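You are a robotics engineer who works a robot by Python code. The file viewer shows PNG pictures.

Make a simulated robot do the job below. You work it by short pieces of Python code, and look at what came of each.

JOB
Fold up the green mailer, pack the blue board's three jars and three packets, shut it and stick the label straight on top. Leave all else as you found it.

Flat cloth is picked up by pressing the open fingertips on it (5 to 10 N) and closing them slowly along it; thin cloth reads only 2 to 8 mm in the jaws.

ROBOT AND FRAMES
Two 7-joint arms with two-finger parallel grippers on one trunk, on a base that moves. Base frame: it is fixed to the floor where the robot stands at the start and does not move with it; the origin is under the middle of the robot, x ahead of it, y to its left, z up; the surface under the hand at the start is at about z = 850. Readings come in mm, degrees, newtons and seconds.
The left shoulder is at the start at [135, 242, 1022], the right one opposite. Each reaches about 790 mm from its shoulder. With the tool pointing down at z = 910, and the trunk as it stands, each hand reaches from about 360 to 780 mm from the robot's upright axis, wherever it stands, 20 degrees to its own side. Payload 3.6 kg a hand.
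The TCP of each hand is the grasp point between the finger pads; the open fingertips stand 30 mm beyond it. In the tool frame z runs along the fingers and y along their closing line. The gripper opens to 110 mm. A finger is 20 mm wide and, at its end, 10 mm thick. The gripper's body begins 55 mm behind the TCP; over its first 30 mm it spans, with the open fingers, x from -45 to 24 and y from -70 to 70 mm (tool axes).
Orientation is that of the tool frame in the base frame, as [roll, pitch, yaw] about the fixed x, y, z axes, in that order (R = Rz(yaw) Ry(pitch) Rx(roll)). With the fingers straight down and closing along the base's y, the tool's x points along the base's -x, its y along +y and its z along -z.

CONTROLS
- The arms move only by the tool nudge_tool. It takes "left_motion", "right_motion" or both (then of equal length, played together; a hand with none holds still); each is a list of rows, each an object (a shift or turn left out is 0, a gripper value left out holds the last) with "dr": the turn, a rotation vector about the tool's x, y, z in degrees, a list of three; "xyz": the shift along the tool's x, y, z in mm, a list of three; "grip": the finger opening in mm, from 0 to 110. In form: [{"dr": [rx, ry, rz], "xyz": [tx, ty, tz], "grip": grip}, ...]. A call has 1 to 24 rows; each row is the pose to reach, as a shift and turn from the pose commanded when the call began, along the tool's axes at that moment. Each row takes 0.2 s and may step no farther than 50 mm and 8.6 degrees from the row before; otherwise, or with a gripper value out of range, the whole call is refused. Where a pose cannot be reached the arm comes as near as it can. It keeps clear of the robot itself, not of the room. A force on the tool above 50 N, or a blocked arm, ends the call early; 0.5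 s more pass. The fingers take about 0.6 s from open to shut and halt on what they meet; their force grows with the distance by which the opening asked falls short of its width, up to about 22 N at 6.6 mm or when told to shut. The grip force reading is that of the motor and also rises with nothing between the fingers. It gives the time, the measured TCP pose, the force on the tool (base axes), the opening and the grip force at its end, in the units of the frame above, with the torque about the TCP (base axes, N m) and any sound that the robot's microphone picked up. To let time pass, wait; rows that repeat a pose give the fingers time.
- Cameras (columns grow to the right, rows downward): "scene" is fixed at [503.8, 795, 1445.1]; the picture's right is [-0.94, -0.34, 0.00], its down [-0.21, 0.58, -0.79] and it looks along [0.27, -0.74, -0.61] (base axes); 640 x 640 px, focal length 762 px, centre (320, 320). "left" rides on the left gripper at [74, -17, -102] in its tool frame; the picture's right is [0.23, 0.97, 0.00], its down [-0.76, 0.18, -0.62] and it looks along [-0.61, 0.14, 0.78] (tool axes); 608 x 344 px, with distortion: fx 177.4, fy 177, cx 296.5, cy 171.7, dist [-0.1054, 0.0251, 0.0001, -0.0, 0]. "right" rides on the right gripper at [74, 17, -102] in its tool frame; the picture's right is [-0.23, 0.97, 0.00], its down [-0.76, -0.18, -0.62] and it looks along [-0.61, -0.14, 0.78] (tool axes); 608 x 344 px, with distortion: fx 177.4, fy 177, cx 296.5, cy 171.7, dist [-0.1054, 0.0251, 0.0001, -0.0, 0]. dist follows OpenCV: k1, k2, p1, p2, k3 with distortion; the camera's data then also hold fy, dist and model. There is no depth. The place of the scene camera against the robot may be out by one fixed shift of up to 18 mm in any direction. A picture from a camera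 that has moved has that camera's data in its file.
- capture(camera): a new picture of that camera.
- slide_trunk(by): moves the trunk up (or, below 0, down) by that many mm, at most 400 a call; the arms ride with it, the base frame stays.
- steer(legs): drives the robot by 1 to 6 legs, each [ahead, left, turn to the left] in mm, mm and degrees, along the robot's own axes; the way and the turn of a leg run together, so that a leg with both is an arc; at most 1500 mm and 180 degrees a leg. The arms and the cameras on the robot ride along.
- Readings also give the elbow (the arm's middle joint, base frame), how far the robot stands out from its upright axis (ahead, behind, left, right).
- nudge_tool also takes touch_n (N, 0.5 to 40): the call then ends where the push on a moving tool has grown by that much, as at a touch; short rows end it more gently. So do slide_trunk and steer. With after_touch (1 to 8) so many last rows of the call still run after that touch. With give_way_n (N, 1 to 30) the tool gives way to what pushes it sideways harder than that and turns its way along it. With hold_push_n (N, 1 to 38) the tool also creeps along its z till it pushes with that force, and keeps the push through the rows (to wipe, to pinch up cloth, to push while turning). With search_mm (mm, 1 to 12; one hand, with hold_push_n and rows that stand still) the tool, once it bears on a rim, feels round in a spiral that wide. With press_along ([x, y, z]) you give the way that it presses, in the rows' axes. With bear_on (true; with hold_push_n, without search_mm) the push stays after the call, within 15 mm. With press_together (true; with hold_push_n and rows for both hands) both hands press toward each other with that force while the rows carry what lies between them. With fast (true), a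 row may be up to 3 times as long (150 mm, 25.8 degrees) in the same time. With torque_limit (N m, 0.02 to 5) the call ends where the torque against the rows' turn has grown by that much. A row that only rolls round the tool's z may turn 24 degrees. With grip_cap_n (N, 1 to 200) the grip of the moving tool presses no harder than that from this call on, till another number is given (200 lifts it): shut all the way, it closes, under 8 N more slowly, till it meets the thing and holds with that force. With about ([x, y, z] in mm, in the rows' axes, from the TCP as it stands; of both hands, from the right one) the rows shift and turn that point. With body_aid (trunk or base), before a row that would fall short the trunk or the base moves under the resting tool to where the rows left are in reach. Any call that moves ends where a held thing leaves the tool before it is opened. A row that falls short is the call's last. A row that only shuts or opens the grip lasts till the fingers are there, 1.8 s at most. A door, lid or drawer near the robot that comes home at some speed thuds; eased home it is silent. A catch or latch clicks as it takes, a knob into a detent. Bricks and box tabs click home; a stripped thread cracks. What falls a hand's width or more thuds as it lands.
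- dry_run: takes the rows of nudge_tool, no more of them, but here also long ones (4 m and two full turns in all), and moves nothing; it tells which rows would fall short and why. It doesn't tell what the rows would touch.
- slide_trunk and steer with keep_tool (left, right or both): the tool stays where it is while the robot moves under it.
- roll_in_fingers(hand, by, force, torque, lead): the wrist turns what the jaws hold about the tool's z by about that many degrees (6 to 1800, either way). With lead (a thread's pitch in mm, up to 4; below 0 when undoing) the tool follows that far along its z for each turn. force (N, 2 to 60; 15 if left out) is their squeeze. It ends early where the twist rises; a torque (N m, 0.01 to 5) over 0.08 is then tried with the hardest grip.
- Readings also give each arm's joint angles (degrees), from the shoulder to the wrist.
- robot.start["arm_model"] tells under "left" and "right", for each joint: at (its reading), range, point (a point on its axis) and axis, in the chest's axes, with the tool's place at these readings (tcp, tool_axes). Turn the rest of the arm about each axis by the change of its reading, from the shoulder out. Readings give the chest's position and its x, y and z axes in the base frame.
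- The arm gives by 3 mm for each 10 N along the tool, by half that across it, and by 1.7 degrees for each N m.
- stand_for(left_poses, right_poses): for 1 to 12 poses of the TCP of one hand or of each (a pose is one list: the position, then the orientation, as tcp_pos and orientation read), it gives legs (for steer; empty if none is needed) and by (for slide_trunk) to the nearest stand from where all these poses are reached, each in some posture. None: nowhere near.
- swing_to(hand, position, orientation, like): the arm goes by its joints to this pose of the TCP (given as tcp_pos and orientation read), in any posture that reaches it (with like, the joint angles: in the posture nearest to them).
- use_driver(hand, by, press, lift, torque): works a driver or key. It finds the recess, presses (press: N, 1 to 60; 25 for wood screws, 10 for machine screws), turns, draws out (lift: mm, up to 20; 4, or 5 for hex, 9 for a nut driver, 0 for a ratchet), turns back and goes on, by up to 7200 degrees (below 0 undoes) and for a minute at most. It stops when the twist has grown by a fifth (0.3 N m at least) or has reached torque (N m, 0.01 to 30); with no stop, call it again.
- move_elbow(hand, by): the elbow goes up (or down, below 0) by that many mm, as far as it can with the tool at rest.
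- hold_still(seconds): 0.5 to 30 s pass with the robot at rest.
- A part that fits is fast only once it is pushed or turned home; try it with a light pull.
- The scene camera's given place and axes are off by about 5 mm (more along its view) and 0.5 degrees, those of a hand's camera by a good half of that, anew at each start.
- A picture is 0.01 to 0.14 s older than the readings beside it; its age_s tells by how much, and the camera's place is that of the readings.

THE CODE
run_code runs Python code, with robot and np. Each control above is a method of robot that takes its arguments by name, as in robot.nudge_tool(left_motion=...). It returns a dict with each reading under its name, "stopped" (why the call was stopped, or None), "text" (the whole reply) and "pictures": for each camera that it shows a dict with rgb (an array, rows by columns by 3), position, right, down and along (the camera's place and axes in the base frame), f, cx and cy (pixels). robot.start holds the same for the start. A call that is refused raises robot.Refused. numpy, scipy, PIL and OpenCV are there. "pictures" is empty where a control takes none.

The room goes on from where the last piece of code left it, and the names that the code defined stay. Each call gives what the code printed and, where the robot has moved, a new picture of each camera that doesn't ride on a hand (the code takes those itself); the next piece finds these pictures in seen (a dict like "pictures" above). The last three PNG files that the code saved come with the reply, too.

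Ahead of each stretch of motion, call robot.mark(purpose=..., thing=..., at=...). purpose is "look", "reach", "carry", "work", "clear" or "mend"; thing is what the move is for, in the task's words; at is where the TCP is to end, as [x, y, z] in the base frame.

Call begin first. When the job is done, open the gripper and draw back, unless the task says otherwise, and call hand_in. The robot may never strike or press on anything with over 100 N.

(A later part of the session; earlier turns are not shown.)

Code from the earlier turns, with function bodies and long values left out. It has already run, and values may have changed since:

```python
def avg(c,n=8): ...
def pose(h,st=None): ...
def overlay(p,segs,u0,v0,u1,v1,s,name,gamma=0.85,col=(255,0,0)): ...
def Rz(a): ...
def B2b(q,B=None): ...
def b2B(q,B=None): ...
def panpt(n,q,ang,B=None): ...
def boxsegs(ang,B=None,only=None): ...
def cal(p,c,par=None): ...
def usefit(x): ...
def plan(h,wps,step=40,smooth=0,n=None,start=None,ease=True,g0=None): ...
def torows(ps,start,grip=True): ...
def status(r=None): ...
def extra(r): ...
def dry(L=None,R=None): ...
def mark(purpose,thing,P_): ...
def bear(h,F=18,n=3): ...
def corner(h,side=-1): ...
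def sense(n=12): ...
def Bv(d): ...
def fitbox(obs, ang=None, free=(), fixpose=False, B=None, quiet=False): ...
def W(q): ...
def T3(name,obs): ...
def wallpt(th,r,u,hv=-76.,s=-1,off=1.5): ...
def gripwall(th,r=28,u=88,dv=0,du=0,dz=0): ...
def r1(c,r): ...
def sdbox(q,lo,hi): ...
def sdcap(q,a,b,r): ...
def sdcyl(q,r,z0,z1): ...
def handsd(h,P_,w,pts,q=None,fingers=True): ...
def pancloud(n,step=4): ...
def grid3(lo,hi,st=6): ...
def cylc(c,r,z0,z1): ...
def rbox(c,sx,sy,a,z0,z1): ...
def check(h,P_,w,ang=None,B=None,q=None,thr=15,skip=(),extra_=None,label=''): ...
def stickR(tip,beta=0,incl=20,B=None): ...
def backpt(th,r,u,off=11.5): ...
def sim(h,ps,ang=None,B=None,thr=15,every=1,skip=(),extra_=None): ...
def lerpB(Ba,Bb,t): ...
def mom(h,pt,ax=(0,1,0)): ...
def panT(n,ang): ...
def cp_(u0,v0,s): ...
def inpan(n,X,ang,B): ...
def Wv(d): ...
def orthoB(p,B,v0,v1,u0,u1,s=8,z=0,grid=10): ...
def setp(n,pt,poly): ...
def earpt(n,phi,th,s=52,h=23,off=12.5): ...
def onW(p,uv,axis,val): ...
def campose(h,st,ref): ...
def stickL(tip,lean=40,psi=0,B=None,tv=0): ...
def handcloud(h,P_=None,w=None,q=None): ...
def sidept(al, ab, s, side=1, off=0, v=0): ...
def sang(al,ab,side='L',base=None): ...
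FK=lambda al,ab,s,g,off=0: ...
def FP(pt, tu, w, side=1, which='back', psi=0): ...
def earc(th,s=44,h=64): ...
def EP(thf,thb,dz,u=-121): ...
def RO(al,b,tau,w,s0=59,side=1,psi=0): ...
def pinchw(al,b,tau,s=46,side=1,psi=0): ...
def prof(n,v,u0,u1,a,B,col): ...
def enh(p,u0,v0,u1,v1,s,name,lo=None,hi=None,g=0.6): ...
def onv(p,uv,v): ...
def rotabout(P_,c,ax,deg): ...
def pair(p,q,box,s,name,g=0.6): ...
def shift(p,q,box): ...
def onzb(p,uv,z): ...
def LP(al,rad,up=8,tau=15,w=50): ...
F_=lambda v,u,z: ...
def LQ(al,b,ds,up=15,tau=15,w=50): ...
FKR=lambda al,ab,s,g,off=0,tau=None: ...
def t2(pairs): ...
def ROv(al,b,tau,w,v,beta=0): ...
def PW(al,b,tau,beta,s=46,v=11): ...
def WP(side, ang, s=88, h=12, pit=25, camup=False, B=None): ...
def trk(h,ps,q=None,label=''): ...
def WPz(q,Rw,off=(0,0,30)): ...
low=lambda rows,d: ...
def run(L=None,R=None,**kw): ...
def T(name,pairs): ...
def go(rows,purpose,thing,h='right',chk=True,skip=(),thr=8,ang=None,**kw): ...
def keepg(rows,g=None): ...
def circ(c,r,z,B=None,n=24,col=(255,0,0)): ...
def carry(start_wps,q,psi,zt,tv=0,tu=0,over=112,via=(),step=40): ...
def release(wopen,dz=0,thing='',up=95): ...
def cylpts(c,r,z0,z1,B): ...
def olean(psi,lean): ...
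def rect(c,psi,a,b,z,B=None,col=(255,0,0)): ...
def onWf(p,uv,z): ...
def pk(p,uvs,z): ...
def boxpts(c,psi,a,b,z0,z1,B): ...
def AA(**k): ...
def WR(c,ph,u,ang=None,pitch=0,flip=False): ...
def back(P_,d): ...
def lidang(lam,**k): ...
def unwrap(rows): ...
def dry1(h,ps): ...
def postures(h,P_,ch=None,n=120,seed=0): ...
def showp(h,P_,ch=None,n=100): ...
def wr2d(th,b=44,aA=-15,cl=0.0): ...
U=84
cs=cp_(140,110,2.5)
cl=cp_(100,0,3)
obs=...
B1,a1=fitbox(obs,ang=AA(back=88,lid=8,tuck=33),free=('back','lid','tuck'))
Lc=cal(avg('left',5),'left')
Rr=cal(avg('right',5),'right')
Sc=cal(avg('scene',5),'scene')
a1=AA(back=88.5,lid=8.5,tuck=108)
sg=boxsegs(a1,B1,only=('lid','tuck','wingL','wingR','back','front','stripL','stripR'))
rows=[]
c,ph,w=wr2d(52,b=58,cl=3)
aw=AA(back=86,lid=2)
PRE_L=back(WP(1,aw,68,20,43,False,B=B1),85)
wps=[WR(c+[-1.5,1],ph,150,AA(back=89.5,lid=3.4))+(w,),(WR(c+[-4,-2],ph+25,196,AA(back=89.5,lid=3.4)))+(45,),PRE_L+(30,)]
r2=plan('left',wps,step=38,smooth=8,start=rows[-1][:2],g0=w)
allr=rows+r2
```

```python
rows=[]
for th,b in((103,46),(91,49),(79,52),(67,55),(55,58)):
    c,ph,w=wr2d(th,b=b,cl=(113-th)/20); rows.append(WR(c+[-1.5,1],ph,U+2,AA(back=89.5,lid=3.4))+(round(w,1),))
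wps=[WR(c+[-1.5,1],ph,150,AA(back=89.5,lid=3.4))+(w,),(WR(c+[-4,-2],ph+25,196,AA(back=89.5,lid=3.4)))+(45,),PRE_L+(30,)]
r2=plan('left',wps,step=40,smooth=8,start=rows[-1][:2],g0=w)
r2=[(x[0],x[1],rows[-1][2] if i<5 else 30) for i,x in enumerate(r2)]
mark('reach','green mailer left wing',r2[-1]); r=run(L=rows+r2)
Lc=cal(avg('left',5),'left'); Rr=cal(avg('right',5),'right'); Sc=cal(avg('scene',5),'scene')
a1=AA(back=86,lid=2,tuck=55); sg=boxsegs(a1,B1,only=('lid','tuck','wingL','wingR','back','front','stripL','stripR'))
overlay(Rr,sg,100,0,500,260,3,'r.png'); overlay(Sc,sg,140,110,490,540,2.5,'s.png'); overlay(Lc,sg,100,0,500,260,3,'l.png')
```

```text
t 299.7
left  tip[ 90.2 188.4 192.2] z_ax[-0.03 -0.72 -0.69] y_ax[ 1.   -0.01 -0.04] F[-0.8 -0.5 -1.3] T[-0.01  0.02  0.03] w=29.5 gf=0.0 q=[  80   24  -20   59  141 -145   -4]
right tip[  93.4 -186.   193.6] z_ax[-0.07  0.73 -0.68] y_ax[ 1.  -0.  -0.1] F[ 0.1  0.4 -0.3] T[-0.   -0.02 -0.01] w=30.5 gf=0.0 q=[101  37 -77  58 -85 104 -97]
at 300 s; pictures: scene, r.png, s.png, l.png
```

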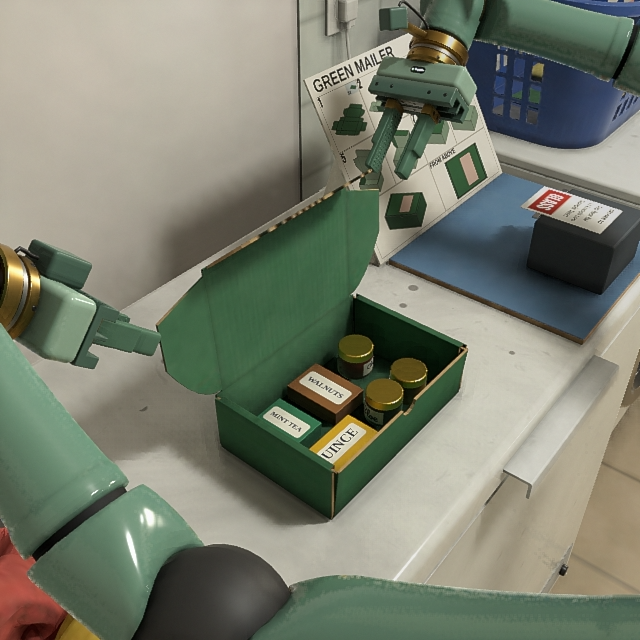

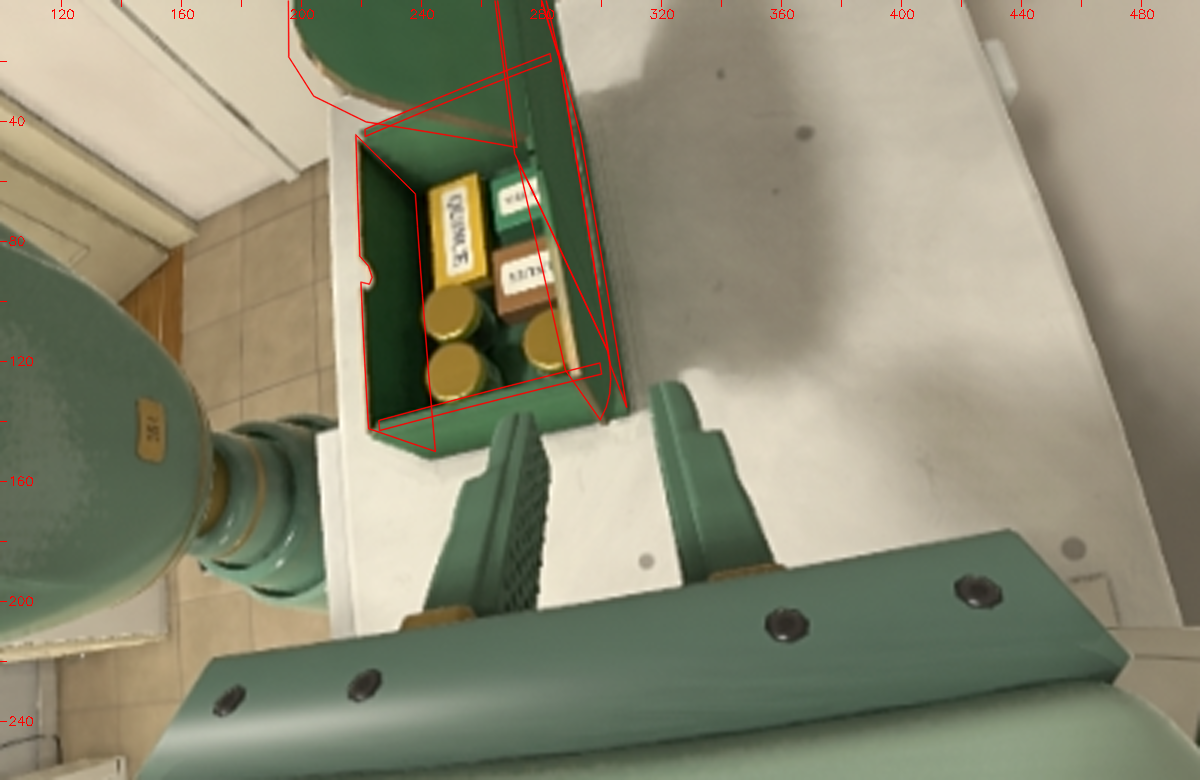

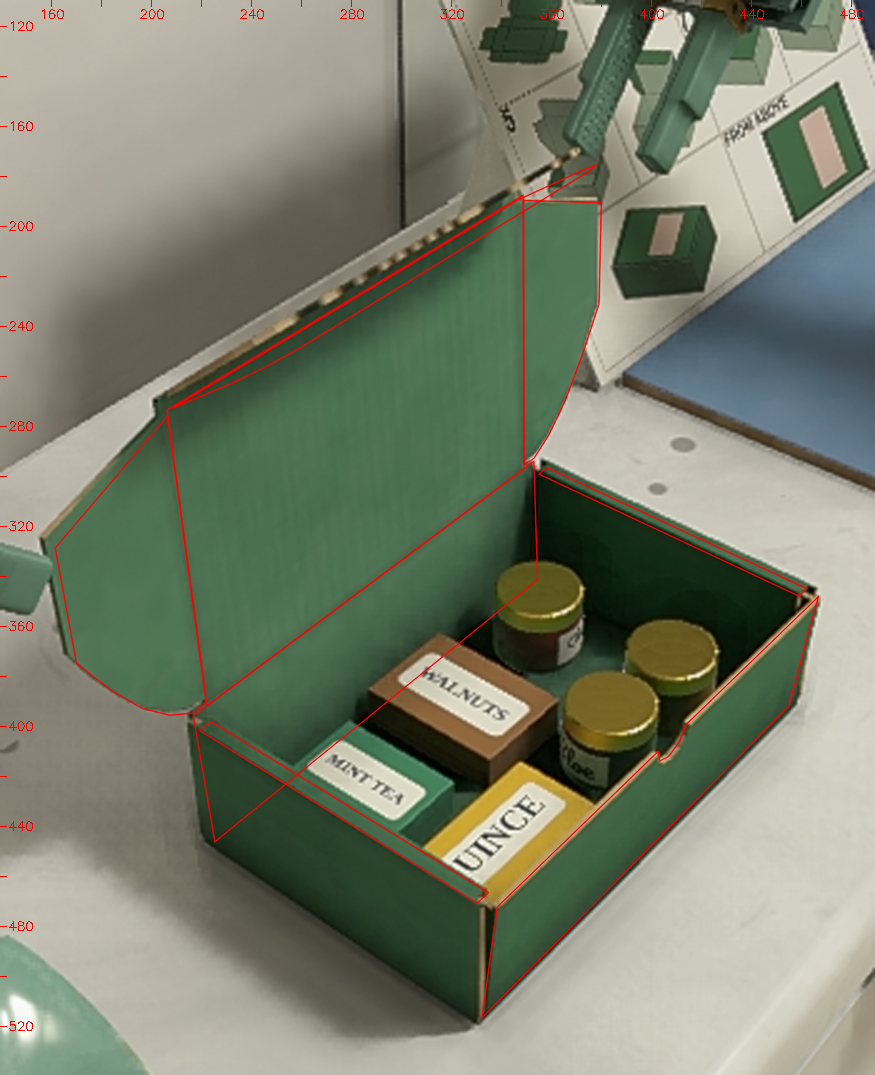

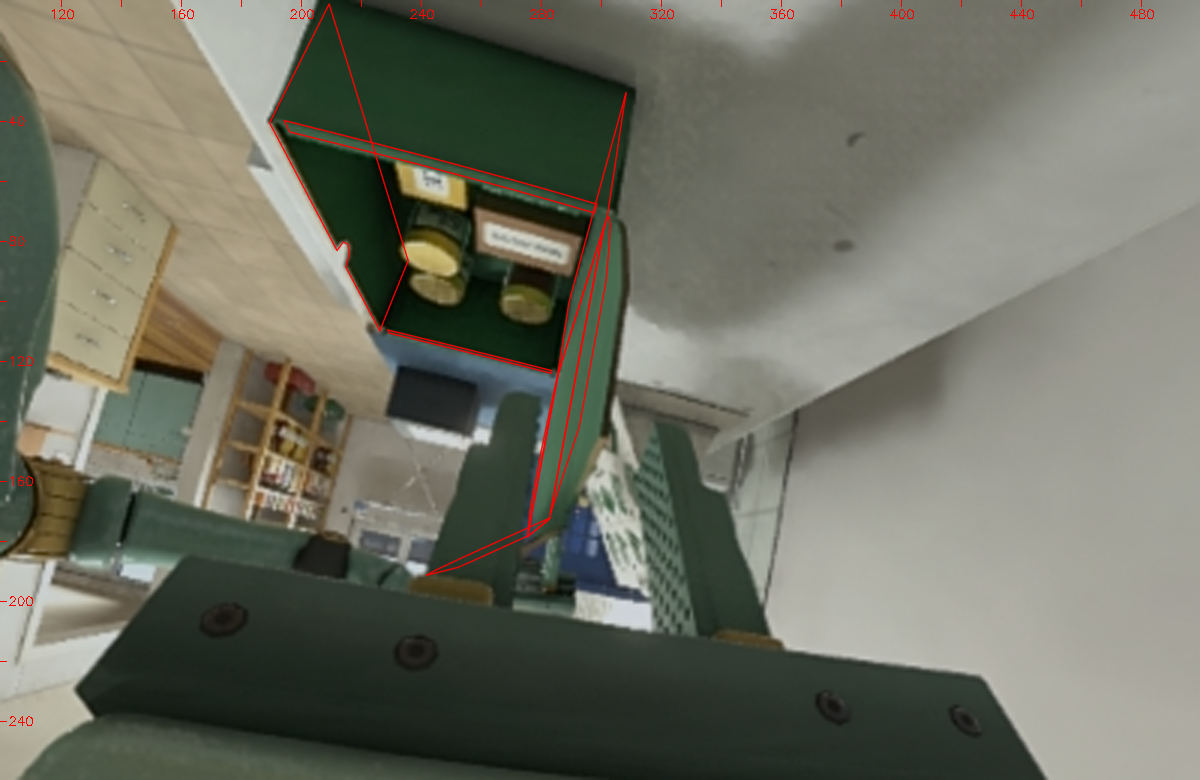

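```python
cr=cp_(100,0,3)
obs=[(Sc,'base',(-75.7,116.7,-2),cs(480,1022)),(Sc,'base',(75.7,116.7,-2),cs(202,838)),(Sc,'outR',(75.7,-184.7,-2.3),cs(541,460)),(Sc,'front',(-142.2,-113,0),cs(818,595)),(Sc,'front',(-142.2,113,0),cs(497,907)),
(Sc,'wingR',(258.8,-163.6,0),cs(597,200)),(Sc,'lid',(286,105.3,0),cs(157,400)),(Sc,'wingL',(258.8,163.6,0),cs(43,541)),(Sc,'wingL',(206,163.7,0),cs(66,654)),(Sc,'tuck',(347,-84,-1),cs(577,151)),
(Rr,'wingR',(258.8,-163.6,-1.15),cr(575,375)),(Rr,'lid',(286,-105.3,-1.15),cr(530,151)),(Rr,'front',(-142.2,-113,0),cr(370,431)),(Rr,'front',(-142.2,113,0),cr(356,135)),(Rr,'tuck',(328,-100,0),cr(350,92)),(Rr,'back',(73.5,-113,-2.3),cr(629,410)),
(Lc,'wingL',(258.8,163.6,-1.15),cr(607,434)),(Lc,'wingL',(206,163.7,-1.15),cr(627,285)),(Lc,'front',(-142.2,113,0),cr(271,121)),(Lc,'front',(-142.2,-113,0),cr(381,329)),(Lc,'outL',(75.7,115.7,-2.3),cr(635,91))]
B2,a2=fitbox(obs,ang=AA(back=85,lid=1,tuck=47),B=B1,free=('back','lid','tuck','front','wingL','wingR'))
print(b2B(np.array([B2['x'],B2['y'],B2['z']])))
for n,q in(('wingL',(258.8,163.6,-1.15)),('wingR',(258.8,-163.6,-1.15))): print(b2B(panpt(n,q,a2,B2),B2))
BOX=B2; ANG=a2
print(t2([(Lc,cr(607,434)),(Sc,cs(42,540))]),t2([(Rr,cr(575,375)),(Sc,cs(597,199))]),t2([(Lc,cr(627,285)),(Sc,cs(65,654))]))
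```

```text
{'x': 672.4, 'y': 231.2, 'yaw': -19.7, 'z': 852.6} {'back': 86.9, 'lid': -0.4, 'tuck': 49.9, 'front': 84.1, 'wingL': -4.1, 'wingR': 0.1} res [ 0.1  2.2 -0.2  1.1 -0.1 -0.2  0.5  0.8 -0.3 -0.5  0.7  0.2  1.5  1.9 -0.3 -1.1  0.1  0.2 -1.2 -0.2  0.3 -1.4 -0.3  0.4 -0.6 -0.7  0.3 -0.1  9.1  2.2  0.7
 -0.8 -0.5 -0.2 -0.1  1.4  0.1  0.9 -0.5  0.6  0.9  0.2]
[5.89 1.11 0.  ]
[ 88.29 163.47 183.34]
[  84.01 -163.6   183.6 ]
(array([ 88.4, 163.2, 182.7]), [0.8, 0.8]) (array([  84. , -164.6,  183.5]), [0.5, 0.5]) (array([ 85.1, 163.4, 129.4]), [0.5, 0.5])
at 300 s; pictures: none, as the robot has not moved
```

```python
def FK(side,ang,s=68,h=20,p=43): return WP(side,ang,s,h,p,camup=(side<0))
LL=[back(FK(1,ANG),d)+(g,) for d,g in((68,30),(40,30),(12,30),(0,7))]
RR=[back(FK(-1,ANG),d)+(g,) for d,g in((68,30),(40,30),(12,30),(0,7))]
LL=[(a,b,None if g==30 else g) for a,b,g in LL]; RR=[(a,b,None if g==30 else g) for a,b,g in RR]
LL+= [LL[-1]]; RR+=[RR[-1]]
sim('left',LL[:3],ang=ANG,thr=10); sim('right',RR[:3],ang=ANG,thr=10)
# full path test
ws=np.linspace(0,97,14)[1:]
L2=[FK(1,AA(wingL=w)) for w in ws]; R2=[FK(-1,AA(wingR=w)) for w in ws]
L3=[FK(1,lidang(l,wingL=97)) for l in(86,78,70,62,55,49)]; R3=[FK(-1,lidang(l,wingR=97),p=p_) for l,p_ in((86,43),(78,45),(70,53),(62,61),(55,68),(49,74))]
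t=robot.dry_run(left_motion=unwrap(torows(LL[3:4]+L2+L3,pose('left'))),right_motion=unwrap(torows(RR[3:4]+R2+R3,pose('right'))))['text']; print(t)
for w,pl,pr in zip(ws[::3],L2[::3],R2[::3]):
    a=AA(wingL=w,wingR=w); check('left',pl,7,ang=a,thr=20,skip=('wingL',),label=f'L{w:.0f}'); check('right',pr,7,ang=a,thr=20,skip=('wingR',),label=f'R{w:.0f}')
for l,pl,pr in zip((86,78,70,62,55,49),L3,R3):
    a=lidang(l,wingL=97,wingR=97); check('left',pl,2,ang=a,thr=20,skip=('wingL',),label=f'L{l:.0f}'); check('right',pr,7,ang=a,thr=20,skip=('wingR',),label=f'R{l:.0f}')
```

```text
l0 e=0 
l1 e=0 
l2 e=0 
r0 e=0 
r1 e=0 
r2 e=0 
every row is in reach
L7 lid/fing:13
R7 lid/fing:13
L30 lid/fing:13
R30 lid/fing:13
L52 lid/fing:12
R52 lid/fing:12
L75 lid/fing:12
R75 lid/fing:12
L97 lid/fing:10 tuck/bump:16
R97 lid/fing:10
L86 lid/fing:11 tuck/bump:16
R86 lid/fing:10
L78 lid/fing:11 tuck/bump:16
R78 lid/fing:10
L70 lid/fing:11 tuck/bump:16
R70 lid/fing:9 tuck/body:15
L62 lid/fing:11 tuck/bump:16
R62 tuck/body:-1 lid/fing:8
L55 lid/fing:11 tuck/bump:16
R55 tuck/body:-14 lid/fing:8 tuck/brack:13
L49 lid/fing:11 table/cam:12 tuck/bump:16 outL/body:17 front/body:18 inL/body:18 stripL/body:19 fearL/body:20
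R49 tuck/body:-24 tuck/brack:6 lid/fing:8 tuck/fing:16 lid/body:19
at 300 s; pictures: scene
```

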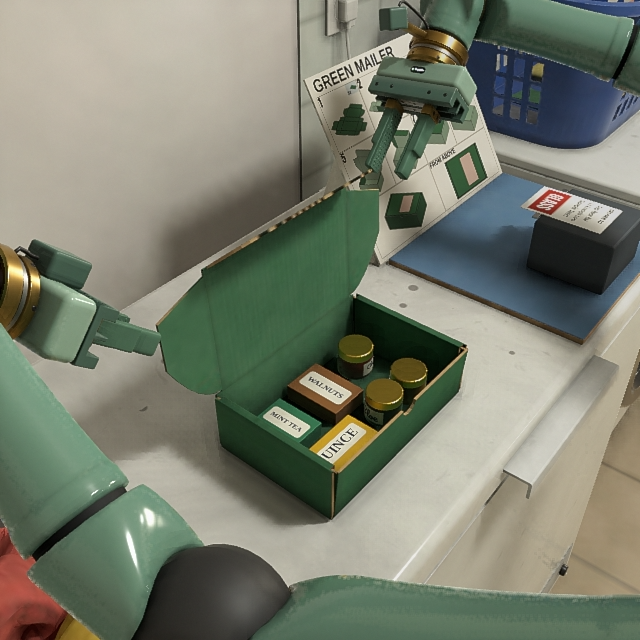

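```python
mark('reach','green mailer wings',LL[-1]); r=run(L=LL[:4],R=RR[:4])
Lc=cal(avg('left',5),'left'); Rr=cal(avg('right',5),'right'); Sc=cal(avg('scene',5),'scene')
sg=boxsegs(ANG,BOX,only=('lid','tuck','wingL','wingR','back','front','stripL','stripR'))
overlay(Rr,sg,150,0,450,240,3,'r.png'); overlay(Lc,sg,150,0,450,240,3,'l.png')
```

```text
t 301.0
left  tip[ 83.  125.3 134.2] z_ax[-0.09 -0.73 -0.68] y_ax[ 1.   -0.07 -0.06] F[ 0.5 -0.2 -0.2] T[0.01 0.   0.  ] w=7.0 gf=0.1 q=[  74   16  -18   58  131 -140  -11]
right tip[  81.1 -126.   138.6] z_ax[-0.04  0.74 -0.68] y_ax[ 1.    0.   -0.06] F[-0.6 -0.3  0.2] T[-0.    0.04 -0.03] w=7.0 gf=0.1 q=[ 92  36 -74  69 -85  88 -85]
at 301 s; pictures: scene, r.png, l.png
```

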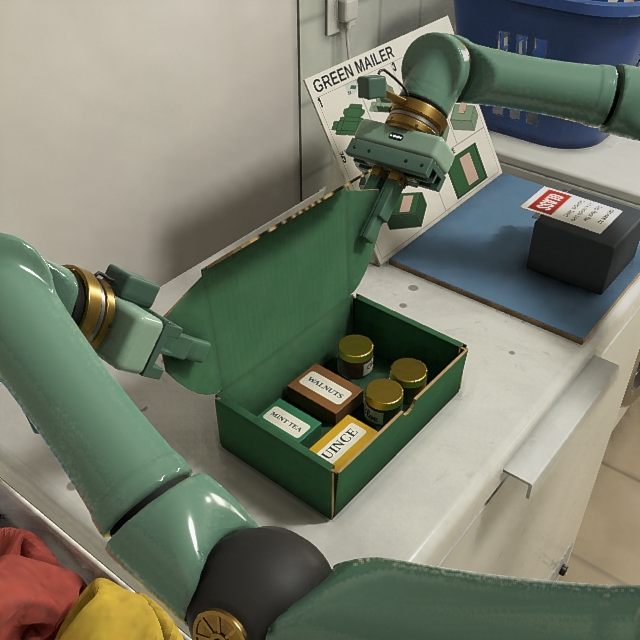

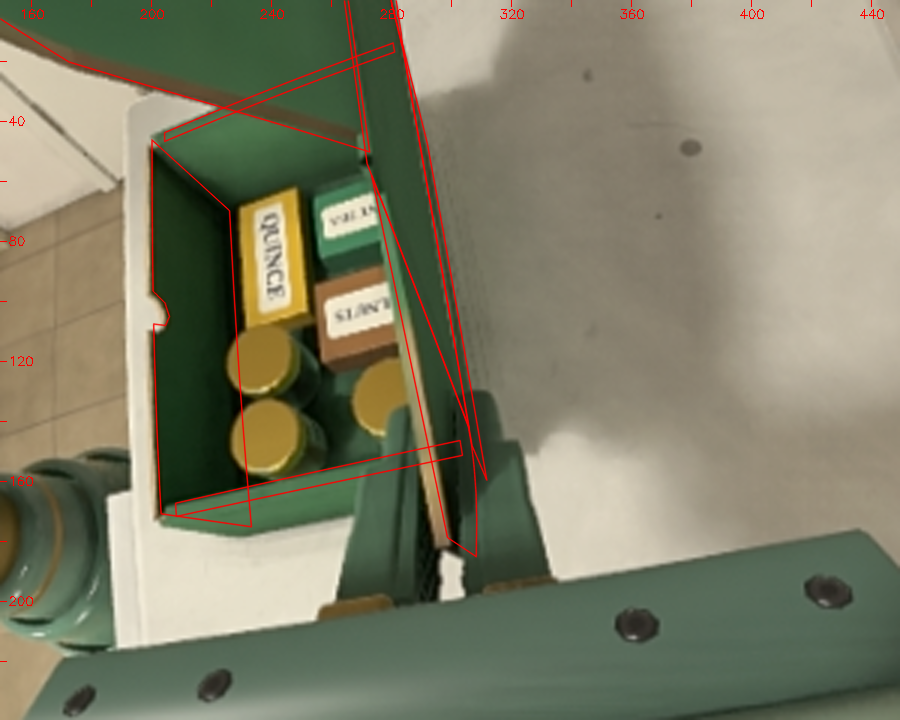

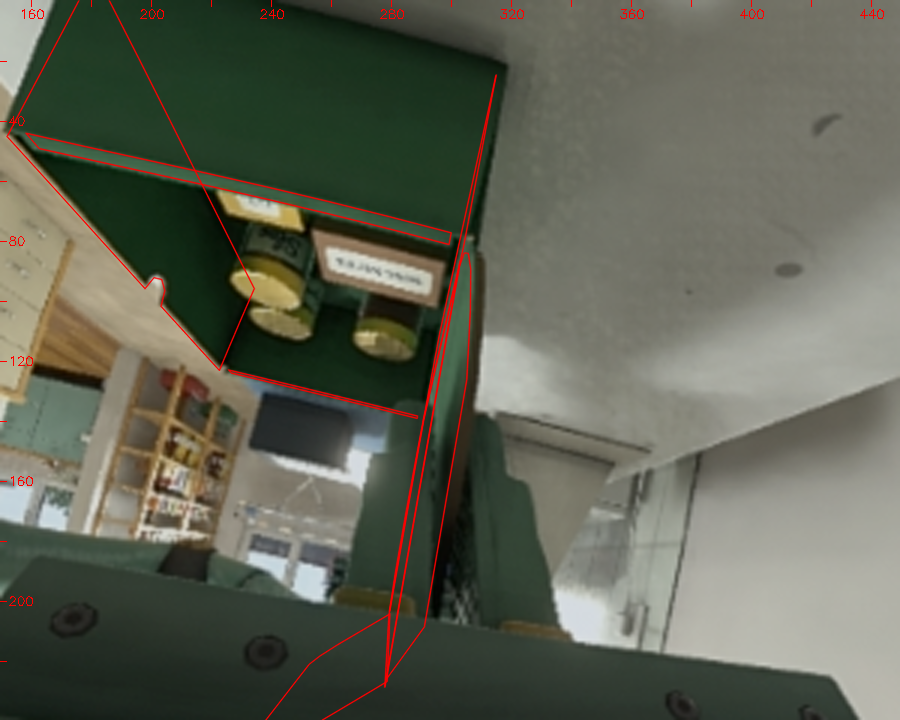

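```python
ws=np.linspace(0,97,14)[1:]
bk=np.interp(ws,[0,25,97],[ANG['back'],88,88.5])
L2=keepg([FK(1,AA(wingL=w-4*(1-w/97),back=b)) for w,b in zip(ws,bk)]); R2=keepg([FK(-1,AA(wingR=w,back=b)) for w,b in zip(ws,bk)])
mark('work','green mailer wings',L2[-1]); r=run(L=L2,R=R2)
Lc=cal(avg('left',5),'left'); Rr=cal(avg('right',5),'right'); Sc=cal(avg('scene',5),'scene')
a1=AA(wingL=95,wingR=95,back=88.5)
sg=boxsegs(a1,BOX,only=('lid','tuck','wingL','wingR','back','front','stripL','stripR'))
overlay(Rr,sg,150,0,450,240,3,'r.png'); overlay(Lc,sg,150,0,450,240,3,'l.png',gamma=0.6); overlay(Sc,sg,140,110,490,540,2.5,'s.png')
```

```text
t 304.2
left  tip[ 56.7 100.7 139. ] z_ax[ 0.71  0.09 -0.7 ] y_ax[-0.12  0.99  0.  ] F[0.1 0.7 0.3] T[-0.02  0.06 -0.06] w=8.4 gf=0.7 q=[  54    4  -32  115   60 -148   96]
right tip[  56.8 -102.9  135.9] z_ax[ 0.71 -0.09 -0.7 ] y_ax[-0.12 -0.99  0.  ] F[ 0.5 -2.  -0.9] T[ 0.03 -0.01  0.06] w=7.4 gf=0.3 q=[ 109   25  -98  112 -164  107   63]
at 304 s; pictures: scene, r.png, l.png, s.png
```

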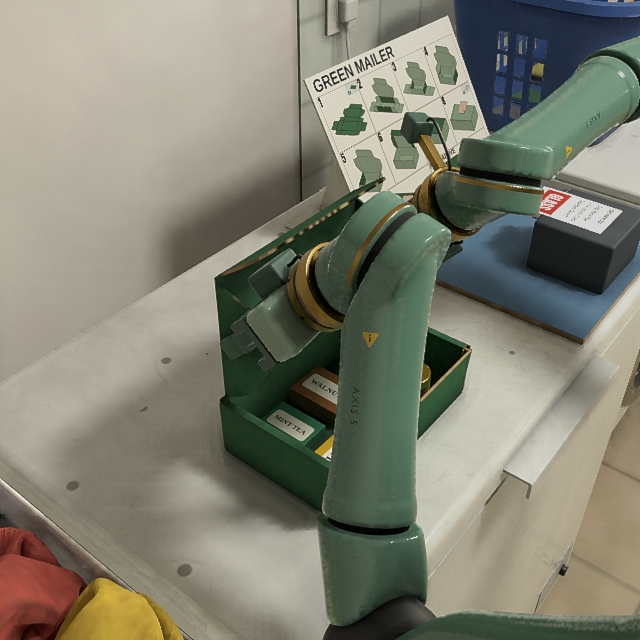

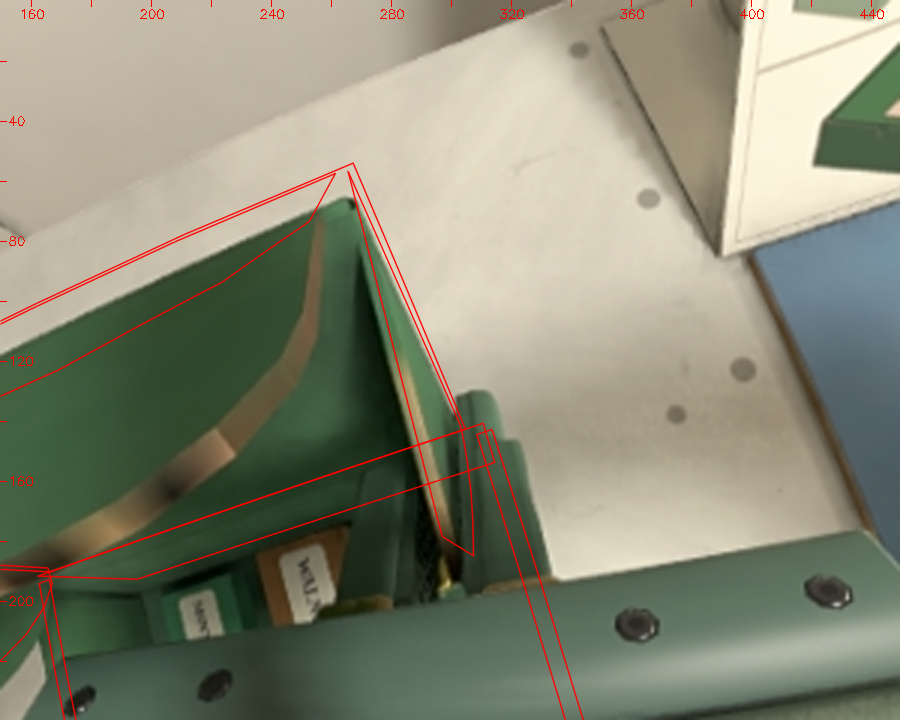

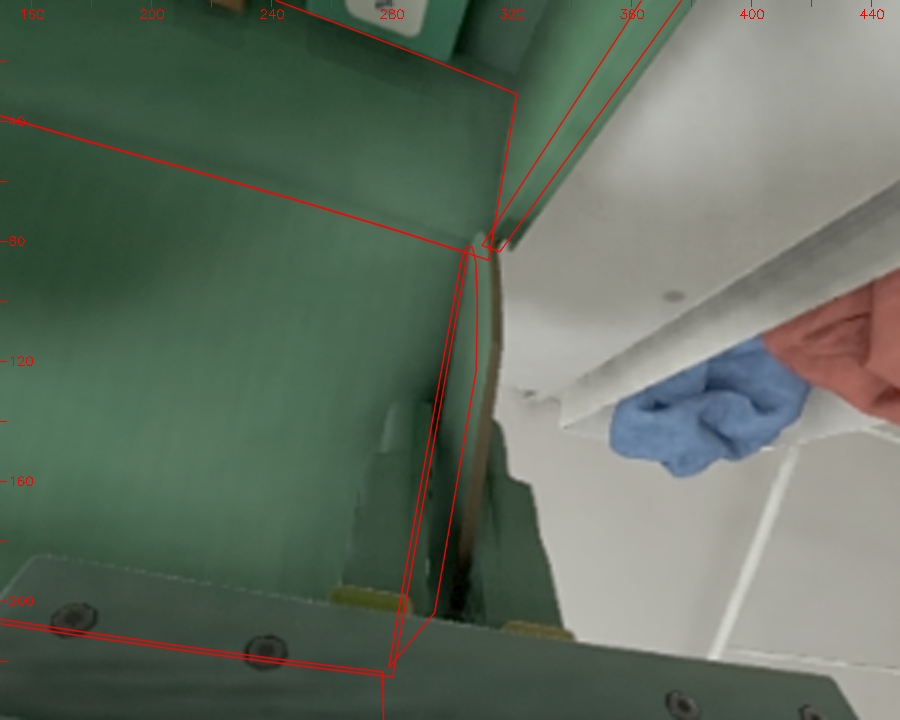

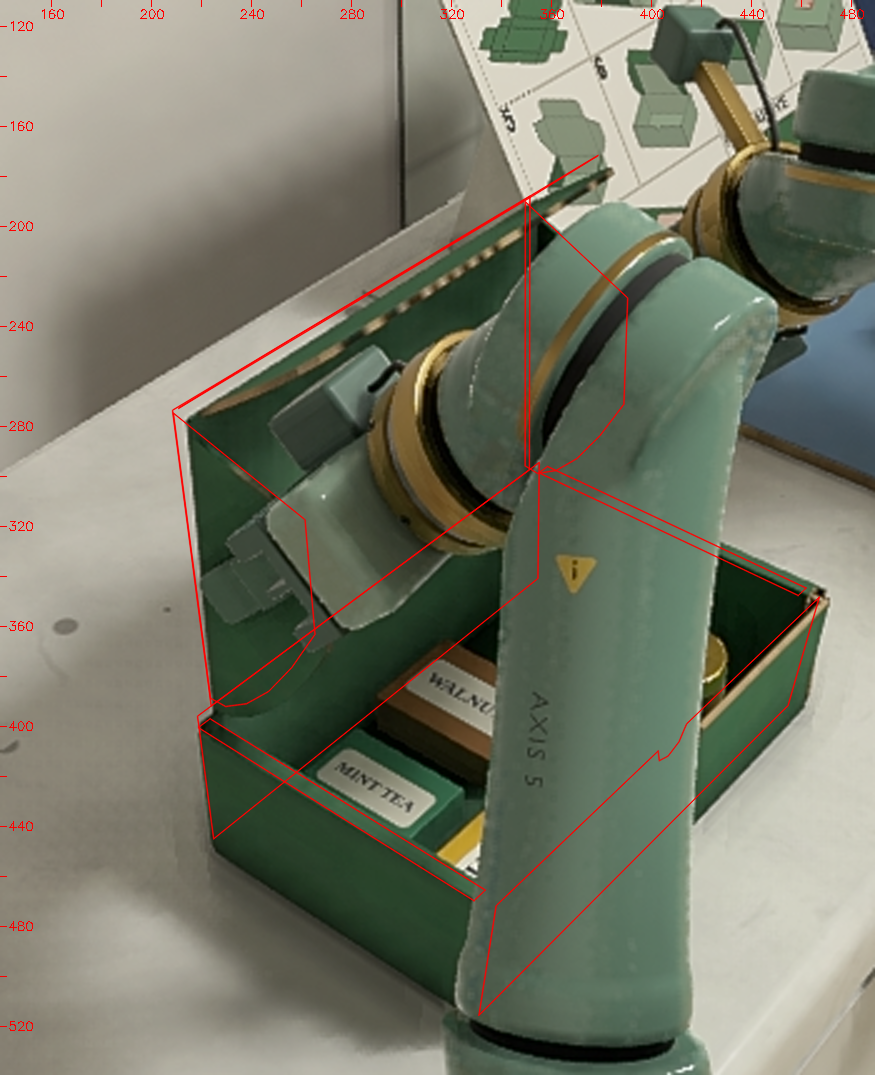

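```python
enh(Lc,240,0,380,215,5,'l.png',g=0.55); enh(Rr,130,40,340,215,5,'r.png',g=0.7); enh(Sc,200,250,340,470,5,'s.png',g=0.6)
```

```text
at 304 s; pictures: l.png, r.png, s.png
```

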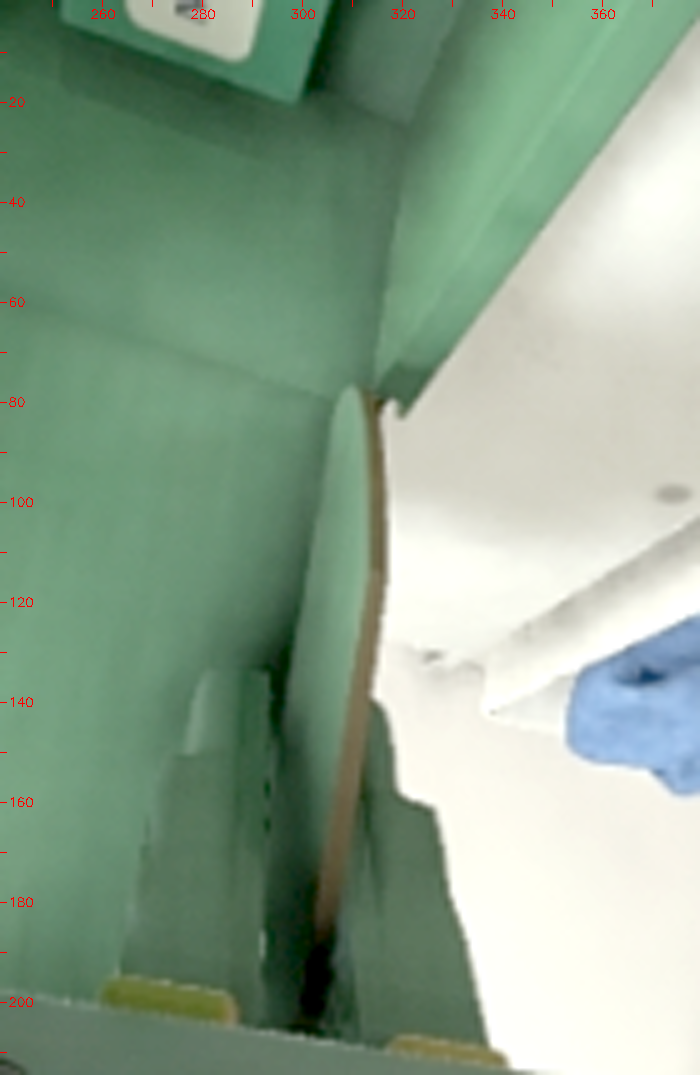

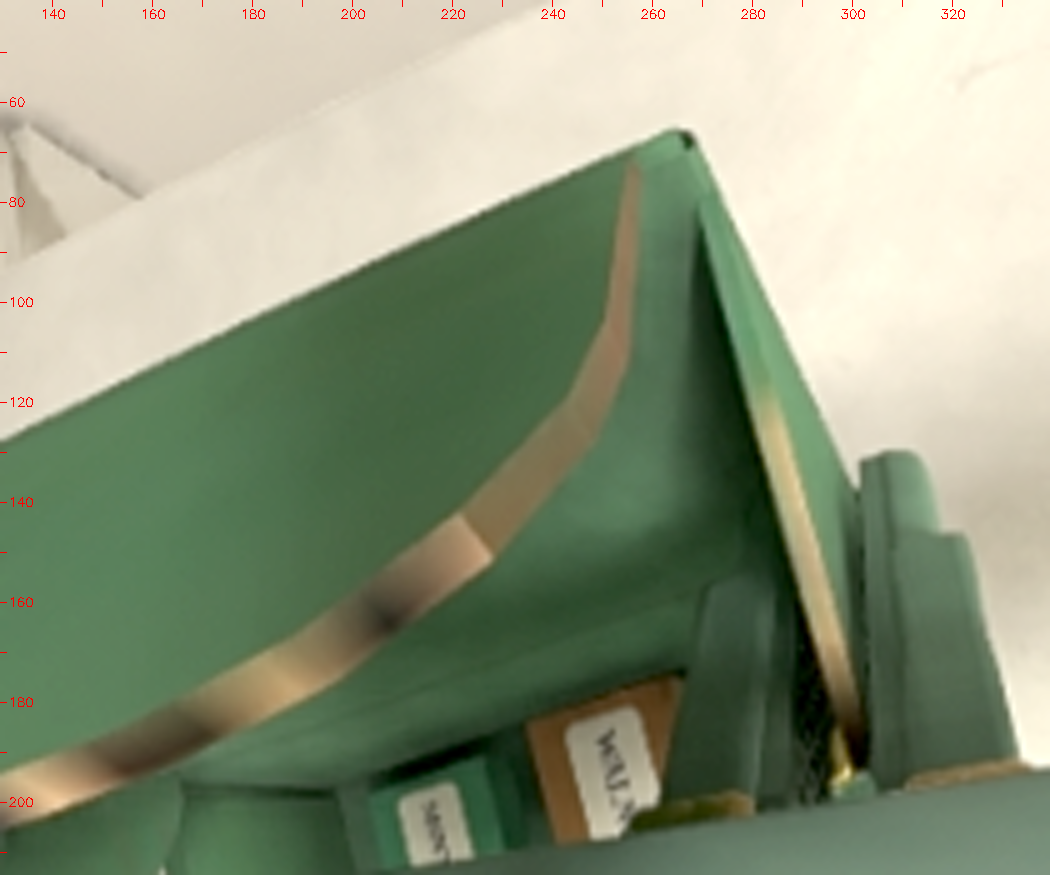

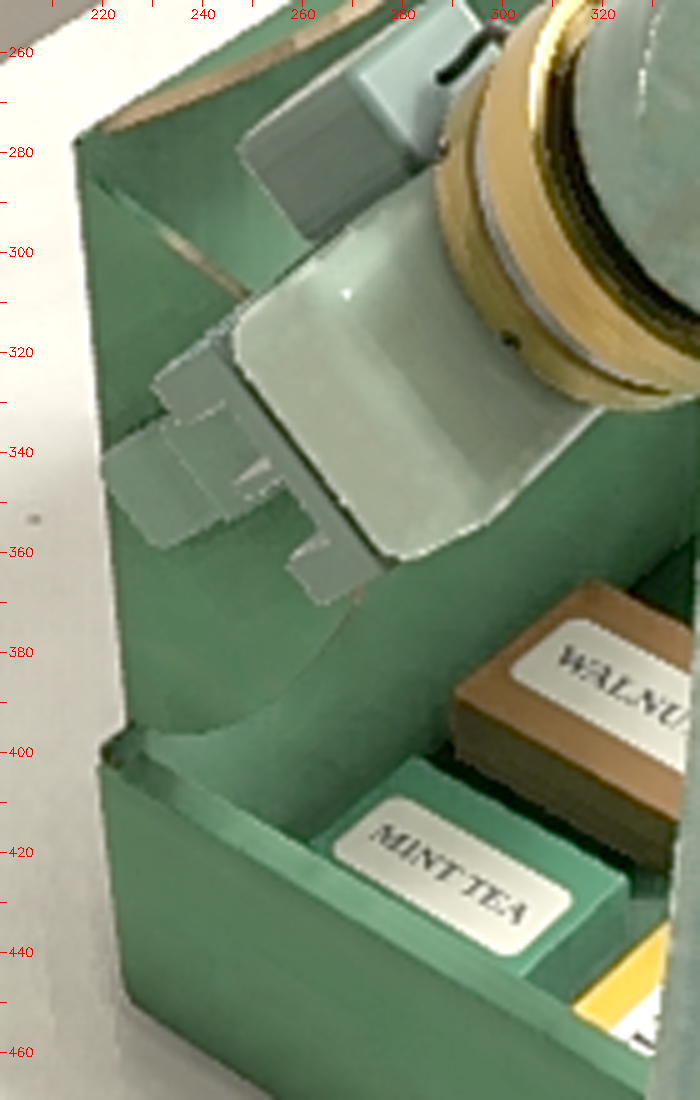

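```python
obs=[(Lc,'wingL',(206,163.7,-1.15),(314.8,113.5)),(Lc,'base',(72.3,107,0),(321,25)),(Lc,'outL',(75.7,184.7,-2.3),(320.3,83)),(Lc,'lid',(143.6,103.9,0),(306,79.7)),
(Rr,'lid',(286,-105.3,-1.15),(267,67.5)),(Rr,'tuck',(341,-95,-1.15),(225,147)),(Rr,'wingR',(258.8,-163.6,-1.15),(301,194)),
(Sc,'base',(75.7,116.7,-2),(225.3,449.8)),(Sc,'front',(-142.2,-113,0),(470.5,349)),(Sc,'lid',(286,105.3,-1),(214.8,278.3)),(Sc,'outL',(75.7,184.7,-2.3),(219.5,400.5)),(Sc,'wingL',(206,163.7,-1.15),(271.7,367.5)),(Sc,'tuck',(347,-84,-1),(384,178))]
B3,a3=fitbox(obs,ang=AA(back=89,lid=1,wingL=92,wingR=95),free=('back','lid','tuck','wingL','wingR'))
print(b2B(np.array([B3['x'],B3['y'],B3['z']])))
def inlid(h,a,B):
    p,R=pose(h); t=b2B(p+30*R[:,2],B); Rl,tl=panT('lid',a); q=Rl.T@(t-tl); z=Rl.T@Rz(-B['yaw'])@R[:,2]; y=Rl.T@Rz(-B['yaw'])@R[:,1]
    print(h,'s',round(q[0]-143.6,1),'u',round(q[1],1),'n',round(q[2],1),'z',z.round(2),'y',y.round(2))
inlid('left',a3,B3); inlid('right',a3,B3)
sg=boxsegs(a3,B3,only=('lid','tuck','wingL','wingR','back','front','stripL','stripR','inL'))
overlay(Lc,sg,240,0,380,215,5,'l.png',gamma=0.5); overlay(Rr,sg,130,40,340,215,5,'r.png',gamma=0.7)
```

```text
{'x': 666.8, 'y': 234.8, 'yaw': -19.1, 'z': 852.6} {'back': 87.3, 'lid': 3.2, 'tuck': 51.3, 'wingL': 97.3, 'wingR': 95.0} res [-0.5  1.5  0.2  0.1 -0.2  1.   2.3  1.1  0.   3.   1.5 -1.9  0.1  0.3 -1.6  0.7  0.7  1.7  0.5  0.9 -1.   2.1  0.3  1.9  0.   2. ]
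[-6.49  1.54  0.  ]
left s 70.5 u 98.5 n 10.6 z [-0.71  0.08 -0.7 ] y [0.   0.99 0.11]
right s 67.4 u -105.1 n 12.5 z [-0.71 -0.1  -0.7 ] y [ 0.01 -0.99  0.13]
at 304 s; pictures: l.png, r.png
```

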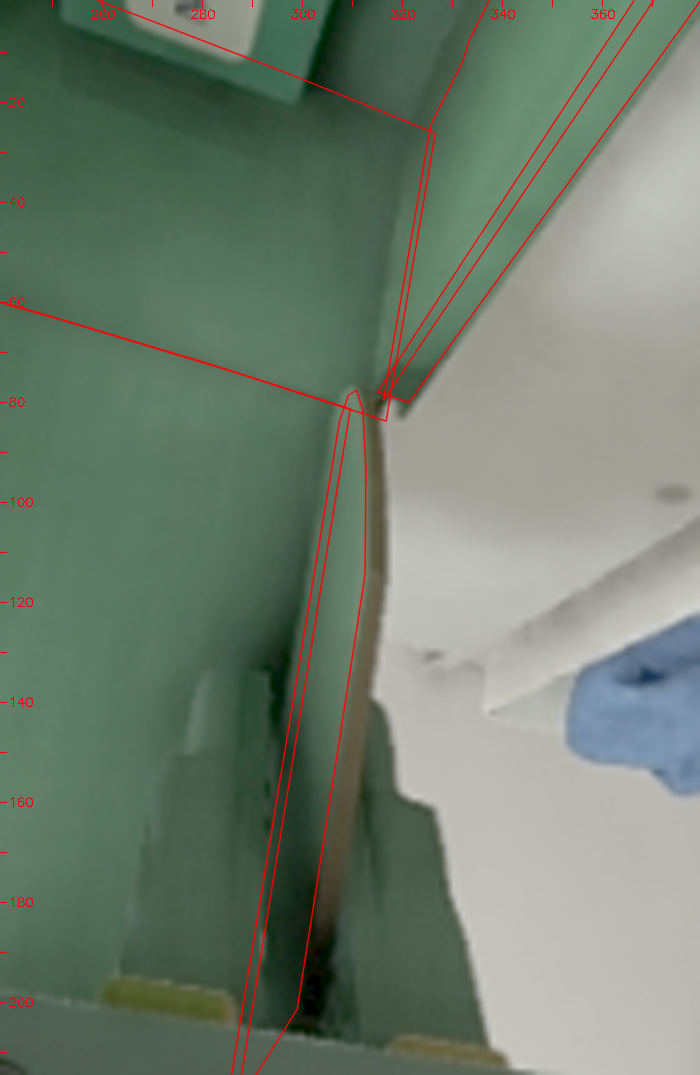

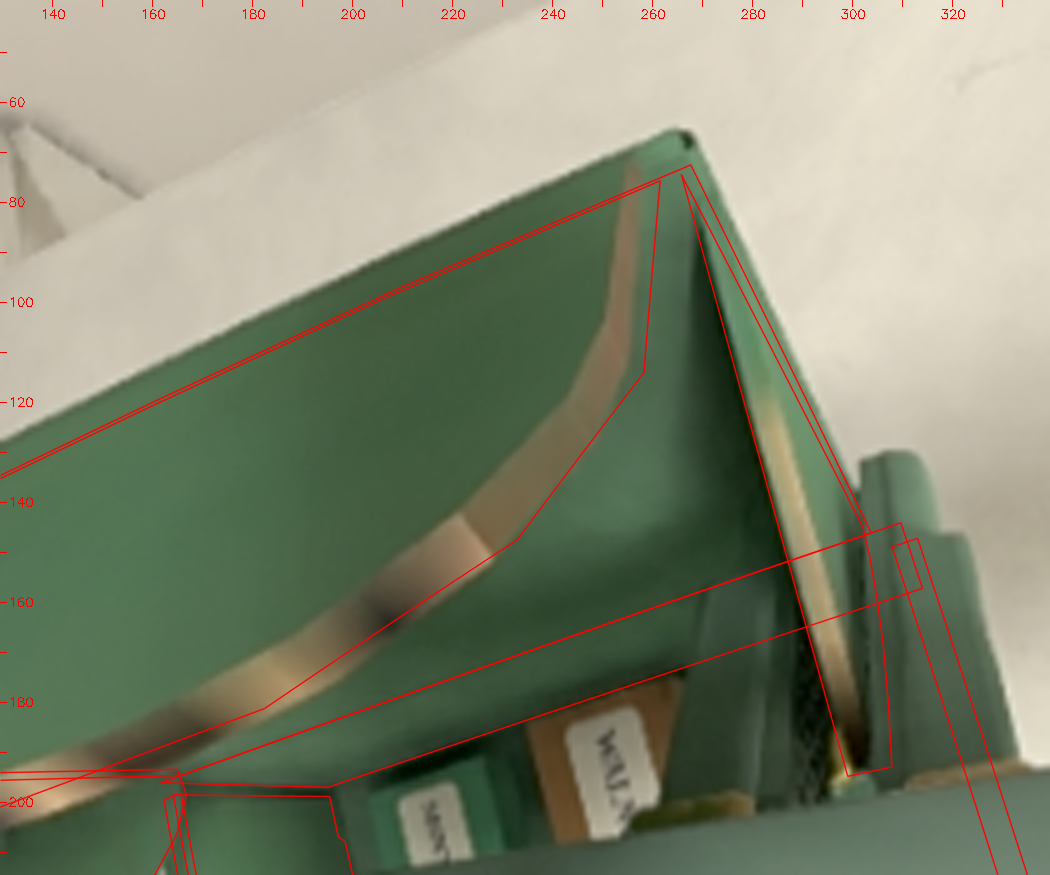

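```python
BOX=B3; ANG=a3
def lidT(a,B=None):
    B=B or BOX; Rl,tl=panT('lid',a); return Rz(B['yaw'])@Rl, B2b(tl,B)
def follow(P_,a0,a1,dz=0):
    R0_,t0=lidT(a0); R1_,t1=lidT(a1); Q=R1_@R0_.T
    return (Q@(P_[0]-t0)+t1+[0,0,dz],Q@P_[1])
def lang(l,**k):
    b=np.interp(l,[76,89.5],[90,87.3]); return AA(back=b,lid=180-l-b,**k)
pL,RL_=pose('left'); PL0=(pL+Bv([0,3.5,0]),RL_)
lams=[86,81,75,69,63,57,52,49]
L3=[follow(PL0,ANG,lang(l),dz=-min(1,(89.5-l)/10)) for l in lams]
for s1,h1,g1 in((70,38,31),(66,42,29),(74,44,31),(62,36,28),(66,40,26)):
    R3=[]
    for l in lams:
        t=(89.5-l)/40.5; gam=44.5+(g1-44.5)*min(1,t*1.3); P_=FK(-1,lang(l,wingR=97),s=67.4+(s1-67.4)*t,h=14+(h1-14)*min(1,t*1.2),p=gam+90-l)
        R3.append((P_[0]+Bv([0,-1.5,0]),P_[1]))
    t=robot.dry_run(left_motion=unwrap(torows(L3,pose('left'))),right_motion=unwrap(torows(R3,pose('right'))))['text']; print(s1,h1,g1,t[:160])
    for l,pr in list(zip(lams,R3))[-3::2]: check('right',pr,7,ang=lang(l,wingR=97,wingL=97),thr=14,skip=('wingR',),label=f'   R{l:.0f}')
check('left',L3[-1],2,ang=lang(49,wingR=97,wingL=97),thr=25,skip=('wingL',))
```

```text
70 38 31 every row is in reach
   R57 tuck/body:6
   R49 tuck/body:-7
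66 42 29 every row is in reach
   R57 
   R49 tuck/body:1 outR/fing:14
74 44 31 every row is in reach
   R57 tuck/body:10
   R49 tuck/body:-3
62 36 28 every row is in reach
   R57 tuck/body:13
   R49 tuck/body:-1
66 40 26 right hand would fall short: row 7, 8 (row 7: joint 3, 5 at its end (1 is at the shoulder); short by 4.0 mm and 1.0 degrees; another posture of the arm reaches 
   R57 
   R49 tuck/body:4
 lid/fing:3 tuck/bump:5 table/cam:23 tuck/body:23 front/cam:25
at 304 s; pictures: scene
```

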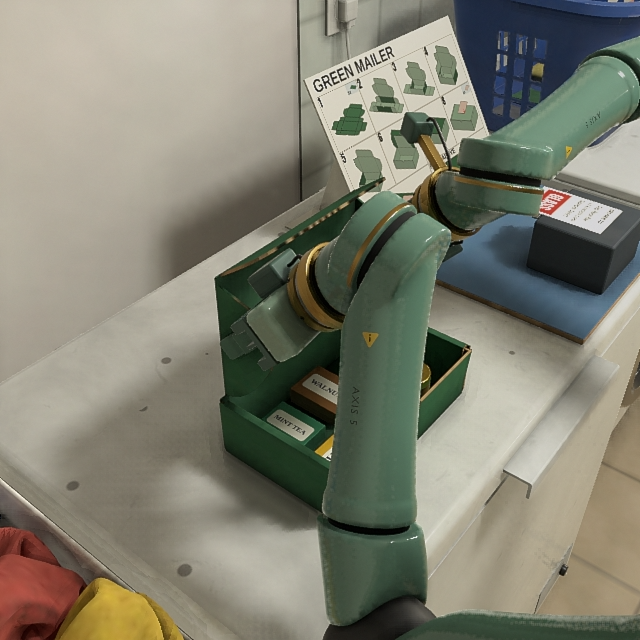

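```python
def RG(l):
    t=min(1,(89.5-l)/40.5); gam=44.5+(29.5-44.5)*min(1,t*1.3); P_=FK(-1,lang(l,wingR=97),s=67.4+(66-67.4)*t,h=14+(41-14)*min(1,t*1.2),p=gam+90-l)
    return (P_[0]+Bv([0,-1.5,0]),P_[1],None)
def LG(l): return follow(PL0,ANG,lang(l),dz=-min(1,(89.5-l)/10))+(0,)
mark('work','green mailer lid',LG(47))
r=run(L=[PL0+(0,),PL0+(0,)],quiet=True); print(r['left_width'],r['left_gripper_force'],r['left_contact_force'])
lams=[87,83,78,73,68,65]
r=run(L=keepg([LG(l) for l in lams]),R=[RG(l) for l in lams])
Lc=cal(avg('left',5),'left'); Rr=cal(avg('right',5),'right'); Sc=cal(avg('scene',5),'scene')
a1=lang(65,wingL=97,wingR=95)
sg=boxsegs(a1,BOX,only=('lid','tuck','wingL','wingR','back','front','stripL','stripR'))
overlay(Rr,sg,150,0,450,240,3,'r.png'); overlay(Lc,sg,200,20,400,215,5,'l.png',gamma=0.55); overlay(Sc,sg,140,110,490,540,2.5,'s.png')
```

```text
2.3 22.1 [-0.3, 0.3, 0.1]
t 306.5
left  tip[ 31.8 104.3 126.8] z_ax[ 0.94  0.07 -0.34] y_ax[-0.09  0.99 -0.04] F[-0.2  0.6  5.4] T[-0.04  0.02 -0.07] w=2.3 gf=21.6 q=[  48   25  -54  130   24 -116   99]
right tip[  15.5 -100.9  115.5] z_ax[ 0.84 -0.06 -0.54] y_ax[-0.11 -0.99 -0.05] F[ 0.3 -2.7 -1.6] T[0.03 0.01 0.03] w=7.4 gf=0.7 q=[ 132   11 -132  127 -164   92  111]
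at 307 s; pictures: scene, r.png, l.png, s.png
```

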